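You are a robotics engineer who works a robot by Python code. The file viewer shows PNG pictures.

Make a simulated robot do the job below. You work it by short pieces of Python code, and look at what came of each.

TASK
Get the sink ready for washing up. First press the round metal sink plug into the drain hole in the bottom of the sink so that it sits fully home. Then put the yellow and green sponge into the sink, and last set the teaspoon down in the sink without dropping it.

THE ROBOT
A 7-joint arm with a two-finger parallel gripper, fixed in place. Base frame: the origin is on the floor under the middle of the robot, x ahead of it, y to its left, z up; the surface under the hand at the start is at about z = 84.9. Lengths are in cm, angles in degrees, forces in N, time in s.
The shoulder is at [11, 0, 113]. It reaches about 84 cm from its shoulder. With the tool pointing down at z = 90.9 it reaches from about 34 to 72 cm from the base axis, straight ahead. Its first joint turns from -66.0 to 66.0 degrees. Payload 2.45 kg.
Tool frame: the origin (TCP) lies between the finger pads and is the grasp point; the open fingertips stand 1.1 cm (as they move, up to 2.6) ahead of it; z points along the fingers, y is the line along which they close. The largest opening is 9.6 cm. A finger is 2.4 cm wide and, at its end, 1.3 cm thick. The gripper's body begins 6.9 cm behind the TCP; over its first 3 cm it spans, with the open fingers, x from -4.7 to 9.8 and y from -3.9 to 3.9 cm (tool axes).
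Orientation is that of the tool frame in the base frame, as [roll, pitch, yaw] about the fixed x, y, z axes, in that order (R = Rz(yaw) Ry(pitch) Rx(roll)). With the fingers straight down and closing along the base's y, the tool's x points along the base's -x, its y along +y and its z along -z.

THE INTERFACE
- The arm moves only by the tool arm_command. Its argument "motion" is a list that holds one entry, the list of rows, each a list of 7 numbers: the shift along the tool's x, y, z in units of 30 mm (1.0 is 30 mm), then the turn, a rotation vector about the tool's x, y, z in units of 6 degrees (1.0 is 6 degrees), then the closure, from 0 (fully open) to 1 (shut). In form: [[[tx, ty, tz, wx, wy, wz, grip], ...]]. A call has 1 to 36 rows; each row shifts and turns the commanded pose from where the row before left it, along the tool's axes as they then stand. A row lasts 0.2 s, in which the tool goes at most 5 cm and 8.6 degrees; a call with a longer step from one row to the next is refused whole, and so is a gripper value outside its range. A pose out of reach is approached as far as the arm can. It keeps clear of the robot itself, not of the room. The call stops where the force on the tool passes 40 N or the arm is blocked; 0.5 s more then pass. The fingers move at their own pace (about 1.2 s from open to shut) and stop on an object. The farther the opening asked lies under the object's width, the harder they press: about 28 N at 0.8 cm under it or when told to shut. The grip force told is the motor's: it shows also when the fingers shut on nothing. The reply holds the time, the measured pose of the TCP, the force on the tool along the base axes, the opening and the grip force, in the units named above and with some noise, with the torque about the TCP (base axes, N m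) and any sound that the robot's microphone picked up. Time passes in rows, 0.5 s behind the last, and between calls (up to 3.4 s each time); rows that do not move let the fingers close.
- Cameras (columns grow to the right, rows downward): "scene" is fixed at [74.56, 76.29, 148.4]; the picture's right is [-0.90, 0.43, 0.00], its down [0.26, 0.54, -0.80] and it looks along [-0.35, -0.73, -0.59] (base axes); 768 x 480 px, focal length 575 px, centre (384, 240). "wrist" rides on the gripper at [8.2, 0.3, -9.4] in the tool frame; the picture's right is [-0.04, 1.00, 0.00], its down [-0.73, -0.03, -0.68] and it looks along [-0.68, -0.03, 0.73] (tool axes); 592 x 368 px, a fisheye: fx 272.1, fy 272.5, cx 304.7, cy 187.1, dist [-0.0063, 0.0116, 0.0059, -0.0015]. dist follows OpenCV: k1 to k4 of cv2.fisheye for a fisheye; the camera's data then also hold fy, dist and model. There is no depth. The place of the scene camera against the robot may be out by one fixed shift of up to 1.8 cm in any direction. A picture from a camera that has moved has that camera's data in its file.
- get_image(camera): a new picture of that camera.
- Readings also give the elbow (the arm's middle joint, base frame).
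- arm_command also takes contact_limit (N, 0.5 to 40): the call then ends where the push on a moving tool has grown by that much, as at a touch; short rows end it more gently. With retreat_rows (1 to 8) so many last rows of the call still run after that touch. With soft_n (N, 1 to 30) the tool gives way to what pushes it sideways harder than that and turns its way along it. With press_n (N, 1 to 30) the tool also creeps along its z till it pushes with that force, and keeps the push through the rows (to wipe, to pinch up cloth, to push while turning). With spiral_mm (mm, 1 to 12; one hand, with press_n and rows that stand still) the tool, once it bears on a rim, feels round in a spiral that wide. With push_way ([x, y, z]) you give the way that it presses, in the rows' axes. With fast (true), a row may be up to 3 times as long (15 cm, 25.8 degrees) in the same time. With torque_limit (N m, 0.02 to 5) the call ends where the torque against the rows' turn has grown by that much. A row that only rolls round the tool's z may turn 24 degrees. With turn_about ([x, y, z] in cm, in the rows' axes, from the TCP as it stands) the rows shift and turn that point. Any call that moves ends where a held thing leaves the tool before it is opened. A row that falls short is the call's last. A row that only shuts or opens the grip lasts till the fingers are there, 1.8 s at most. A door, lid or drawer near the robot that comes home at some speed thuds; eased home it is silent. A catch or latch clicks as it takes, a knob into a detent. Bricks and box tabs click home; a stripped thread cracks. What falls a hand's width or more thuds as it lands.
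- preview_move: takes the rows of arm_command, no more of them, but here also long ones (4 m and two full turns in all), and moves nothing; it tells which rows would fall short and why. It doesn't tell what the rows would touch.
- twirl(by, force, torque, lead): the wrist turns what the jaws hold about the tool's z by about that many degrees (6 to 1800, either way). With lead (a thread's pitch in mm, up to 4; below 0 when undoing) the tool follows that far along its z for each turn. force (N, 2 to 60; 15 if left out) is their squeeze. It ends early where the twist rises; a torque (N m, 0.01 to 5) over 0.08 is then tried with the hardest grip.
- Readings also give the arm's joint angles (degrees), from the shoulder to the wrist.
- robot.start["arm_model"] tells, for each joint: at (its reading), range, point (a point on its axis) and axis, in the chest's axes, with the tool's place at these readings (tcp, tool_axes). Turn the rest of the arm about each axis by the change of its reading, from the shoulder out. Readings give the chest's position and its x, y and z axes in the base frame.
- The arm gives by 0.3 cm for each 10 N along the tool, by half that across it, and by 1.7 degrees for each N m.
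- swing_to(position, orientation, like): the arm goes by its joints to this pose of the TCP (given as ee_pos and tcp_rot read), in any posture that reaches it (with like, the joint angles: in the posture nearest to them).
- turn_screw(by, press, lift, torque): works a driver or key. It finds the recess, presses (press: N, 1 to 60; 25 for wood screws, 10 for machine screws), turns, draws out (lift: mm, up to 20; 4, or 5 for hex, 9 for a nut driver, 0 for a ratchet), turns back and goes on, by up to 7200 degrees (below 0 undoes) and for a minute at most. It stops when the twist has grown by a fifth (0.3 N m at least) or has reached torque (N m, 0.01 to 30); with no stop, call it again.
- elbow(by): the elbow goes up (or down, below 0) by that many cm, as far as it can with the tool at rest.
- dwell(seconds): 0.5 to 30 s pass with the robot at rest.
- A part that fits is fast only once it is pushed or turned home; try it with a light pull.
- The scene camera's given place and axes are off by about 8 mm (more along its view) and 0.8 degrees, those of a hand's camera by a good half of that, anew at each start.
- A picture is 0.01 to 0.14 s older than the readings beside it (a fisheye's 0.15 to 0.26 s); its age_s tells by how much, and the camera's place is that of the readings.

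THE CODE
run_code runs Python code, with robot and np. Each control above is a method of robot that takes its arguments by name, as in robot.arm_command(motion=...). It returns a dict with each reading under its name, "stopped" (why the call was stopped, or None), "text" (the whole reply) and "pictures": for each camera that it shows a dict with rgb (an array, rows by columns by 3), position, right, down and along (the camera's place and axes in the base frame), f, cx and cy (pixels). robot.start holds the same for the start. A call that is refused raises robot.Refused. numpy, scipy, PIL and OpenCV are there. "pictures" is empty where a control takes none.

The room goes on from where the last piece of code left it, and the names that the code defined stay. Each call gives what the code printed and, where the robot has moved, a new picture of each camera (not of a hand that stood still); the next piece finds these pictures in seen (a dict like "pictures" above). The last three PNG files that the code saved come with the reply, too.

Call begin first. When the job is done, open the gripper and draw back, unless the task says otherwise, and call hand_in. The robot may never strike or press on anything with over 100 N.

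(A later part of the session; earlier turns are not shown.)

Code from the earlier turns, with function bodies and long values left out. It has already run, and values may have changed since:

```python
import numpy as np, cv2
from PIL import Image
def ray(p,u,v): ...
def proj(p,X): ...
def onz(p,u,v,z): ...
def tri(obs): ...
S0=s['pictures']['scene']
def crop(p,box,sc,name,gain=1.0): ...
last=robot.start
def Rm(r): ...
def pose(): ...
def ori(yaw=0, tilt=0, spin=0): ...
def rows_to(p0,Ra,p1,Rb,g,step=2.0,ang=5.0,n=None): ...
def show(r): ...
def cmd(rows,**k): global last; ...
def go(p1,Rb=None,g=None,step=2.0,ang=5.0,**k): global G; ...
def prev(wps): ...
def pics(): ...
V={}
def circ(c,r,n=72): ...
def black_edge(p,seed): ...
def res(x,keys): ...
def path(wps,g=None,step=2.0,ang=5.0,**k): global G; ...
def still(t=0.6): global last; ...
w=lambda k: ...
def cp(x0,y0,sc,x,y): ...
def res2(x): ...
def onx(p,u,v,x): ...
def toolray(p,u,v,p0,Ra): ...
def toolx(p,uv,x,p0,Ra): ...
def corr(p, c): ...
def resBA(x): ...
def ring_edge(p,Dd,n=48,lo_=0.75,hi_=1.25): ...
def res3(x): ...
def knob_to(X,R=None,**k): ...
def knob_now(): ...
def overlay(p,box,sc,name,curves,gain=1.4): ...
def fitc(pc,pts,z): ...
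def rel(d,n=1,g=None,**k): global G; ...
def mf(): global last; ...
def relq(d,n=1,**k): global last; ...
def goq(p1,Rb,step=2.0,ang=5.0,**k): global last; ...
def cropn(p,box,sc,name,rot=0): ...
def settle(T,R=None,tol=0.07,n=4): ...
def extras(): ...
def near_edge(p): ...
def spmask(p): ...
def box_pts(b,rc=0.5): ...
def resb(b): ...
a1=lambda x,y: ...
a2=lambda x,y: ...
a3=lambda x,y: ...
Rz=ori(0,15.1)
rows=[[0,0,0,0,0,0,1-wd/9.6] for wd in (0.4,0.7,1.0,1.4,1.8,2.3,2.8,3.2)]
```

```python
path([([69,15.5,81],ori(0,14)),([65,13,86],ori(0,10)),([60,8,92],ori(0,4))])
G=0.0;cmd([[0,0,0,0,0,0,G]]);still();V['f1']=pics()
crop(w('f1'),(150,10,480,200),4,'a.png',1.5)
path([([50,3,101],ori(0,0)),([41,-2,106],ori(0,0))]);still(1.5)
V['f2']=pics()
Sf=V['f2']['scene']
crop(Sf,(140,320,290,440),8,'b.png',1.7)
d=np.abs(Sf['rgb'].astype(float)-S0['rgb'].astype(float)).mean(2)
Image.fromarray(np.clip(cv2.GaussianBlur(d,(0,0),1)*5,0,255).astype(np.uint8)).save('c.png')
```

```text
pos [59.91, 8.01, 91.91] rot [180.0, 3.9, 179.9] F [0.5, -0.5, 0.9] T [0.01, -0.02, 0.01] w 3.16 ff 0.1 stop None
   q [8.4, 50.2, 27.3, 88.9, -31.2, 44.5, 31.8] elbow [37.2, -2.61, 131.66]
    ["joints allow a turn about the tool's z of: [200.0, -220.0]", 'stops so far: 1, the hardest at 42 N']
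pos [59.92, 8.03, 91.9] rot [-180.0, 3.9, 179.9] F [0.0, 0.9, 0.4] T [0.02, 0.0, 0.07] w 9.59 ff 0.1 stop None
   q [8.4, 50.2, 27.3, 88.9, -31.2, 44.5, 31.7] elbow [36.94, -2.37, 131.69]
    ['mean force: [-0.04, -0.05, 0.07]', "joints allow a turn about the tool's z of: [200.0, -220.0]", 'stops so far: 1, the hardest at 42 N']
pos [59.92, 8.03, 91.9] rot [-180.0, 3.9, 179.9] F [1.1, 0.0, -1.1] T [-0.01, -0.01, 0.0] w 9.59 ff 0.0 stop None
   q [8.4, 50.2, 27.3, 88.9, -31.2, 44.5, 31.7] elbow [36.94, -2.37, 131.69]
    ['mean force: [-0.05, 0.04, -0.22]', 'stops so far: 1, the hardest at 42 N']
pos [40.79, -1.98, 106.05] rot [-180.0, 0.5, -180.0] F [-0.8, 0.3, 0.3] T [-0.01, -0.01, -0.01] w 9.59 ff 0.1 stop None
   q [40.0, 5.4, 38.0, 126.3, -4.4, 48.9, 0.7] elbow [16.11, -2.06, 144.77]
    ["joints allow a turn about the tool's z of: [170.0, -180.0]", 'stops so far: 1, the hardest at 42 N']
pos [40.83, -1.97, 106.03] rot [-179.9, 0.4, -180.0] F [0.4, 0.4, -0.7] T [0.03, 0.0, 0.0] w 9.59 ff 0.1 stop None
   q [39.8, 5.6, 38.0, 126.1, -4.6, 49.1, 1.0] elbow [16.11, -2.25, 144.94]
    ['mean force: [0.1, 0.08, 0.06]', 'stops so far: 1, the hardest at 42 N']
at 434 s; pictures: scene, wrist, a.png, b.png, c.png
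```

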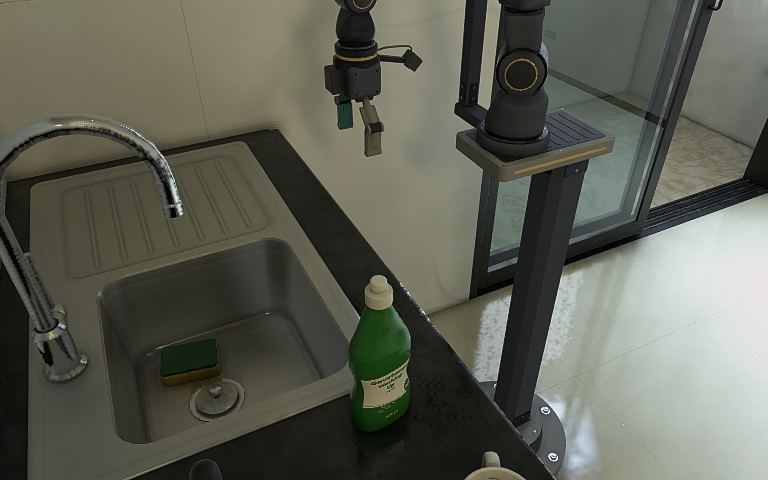

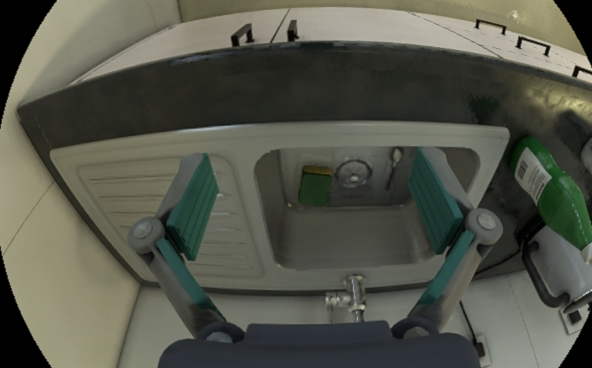

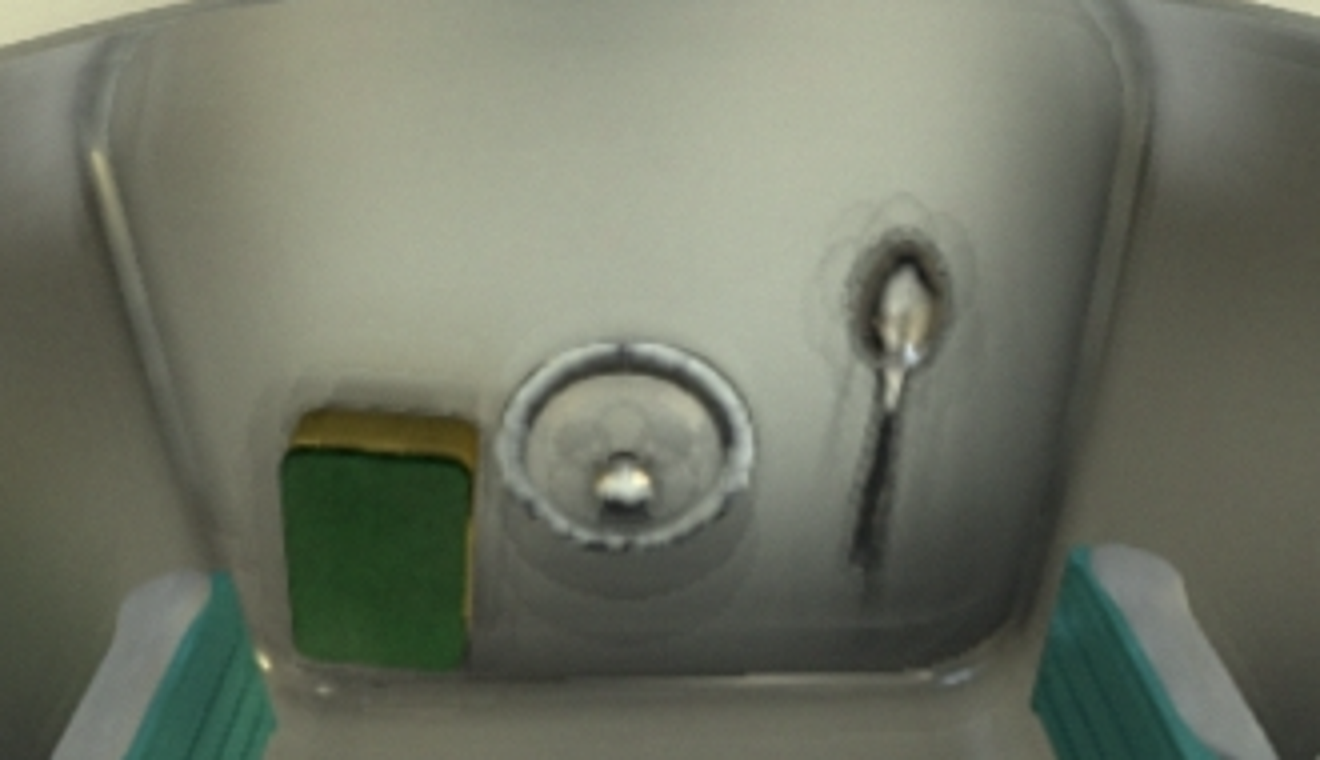

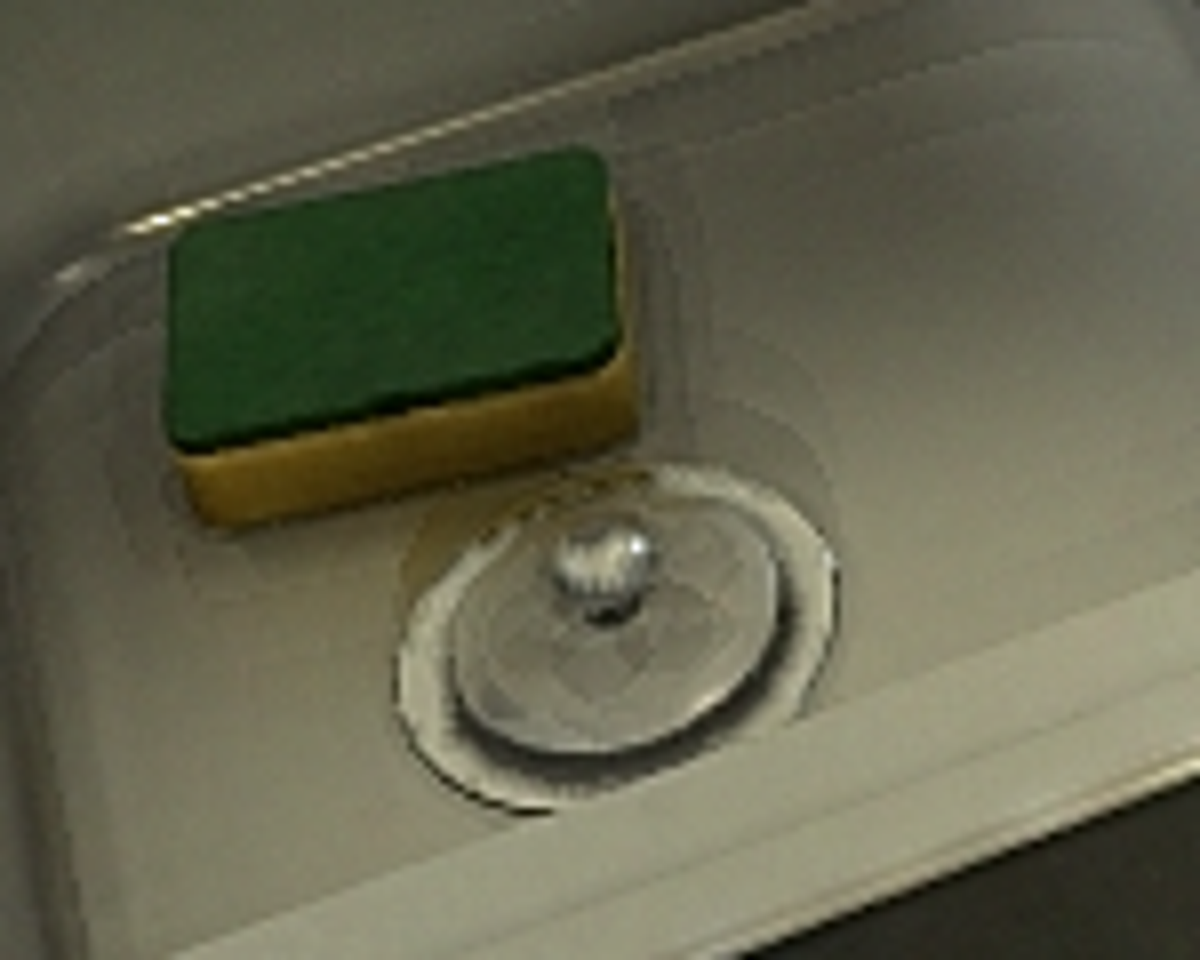

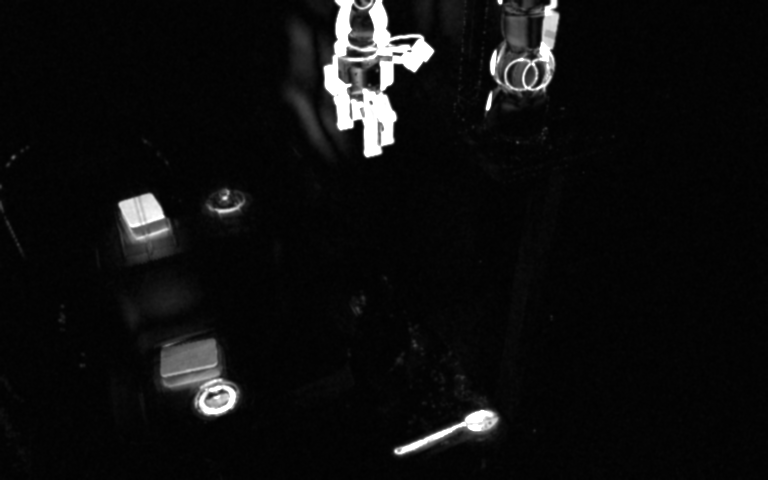

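Request:
hand_in()

```text
Handed in.
```

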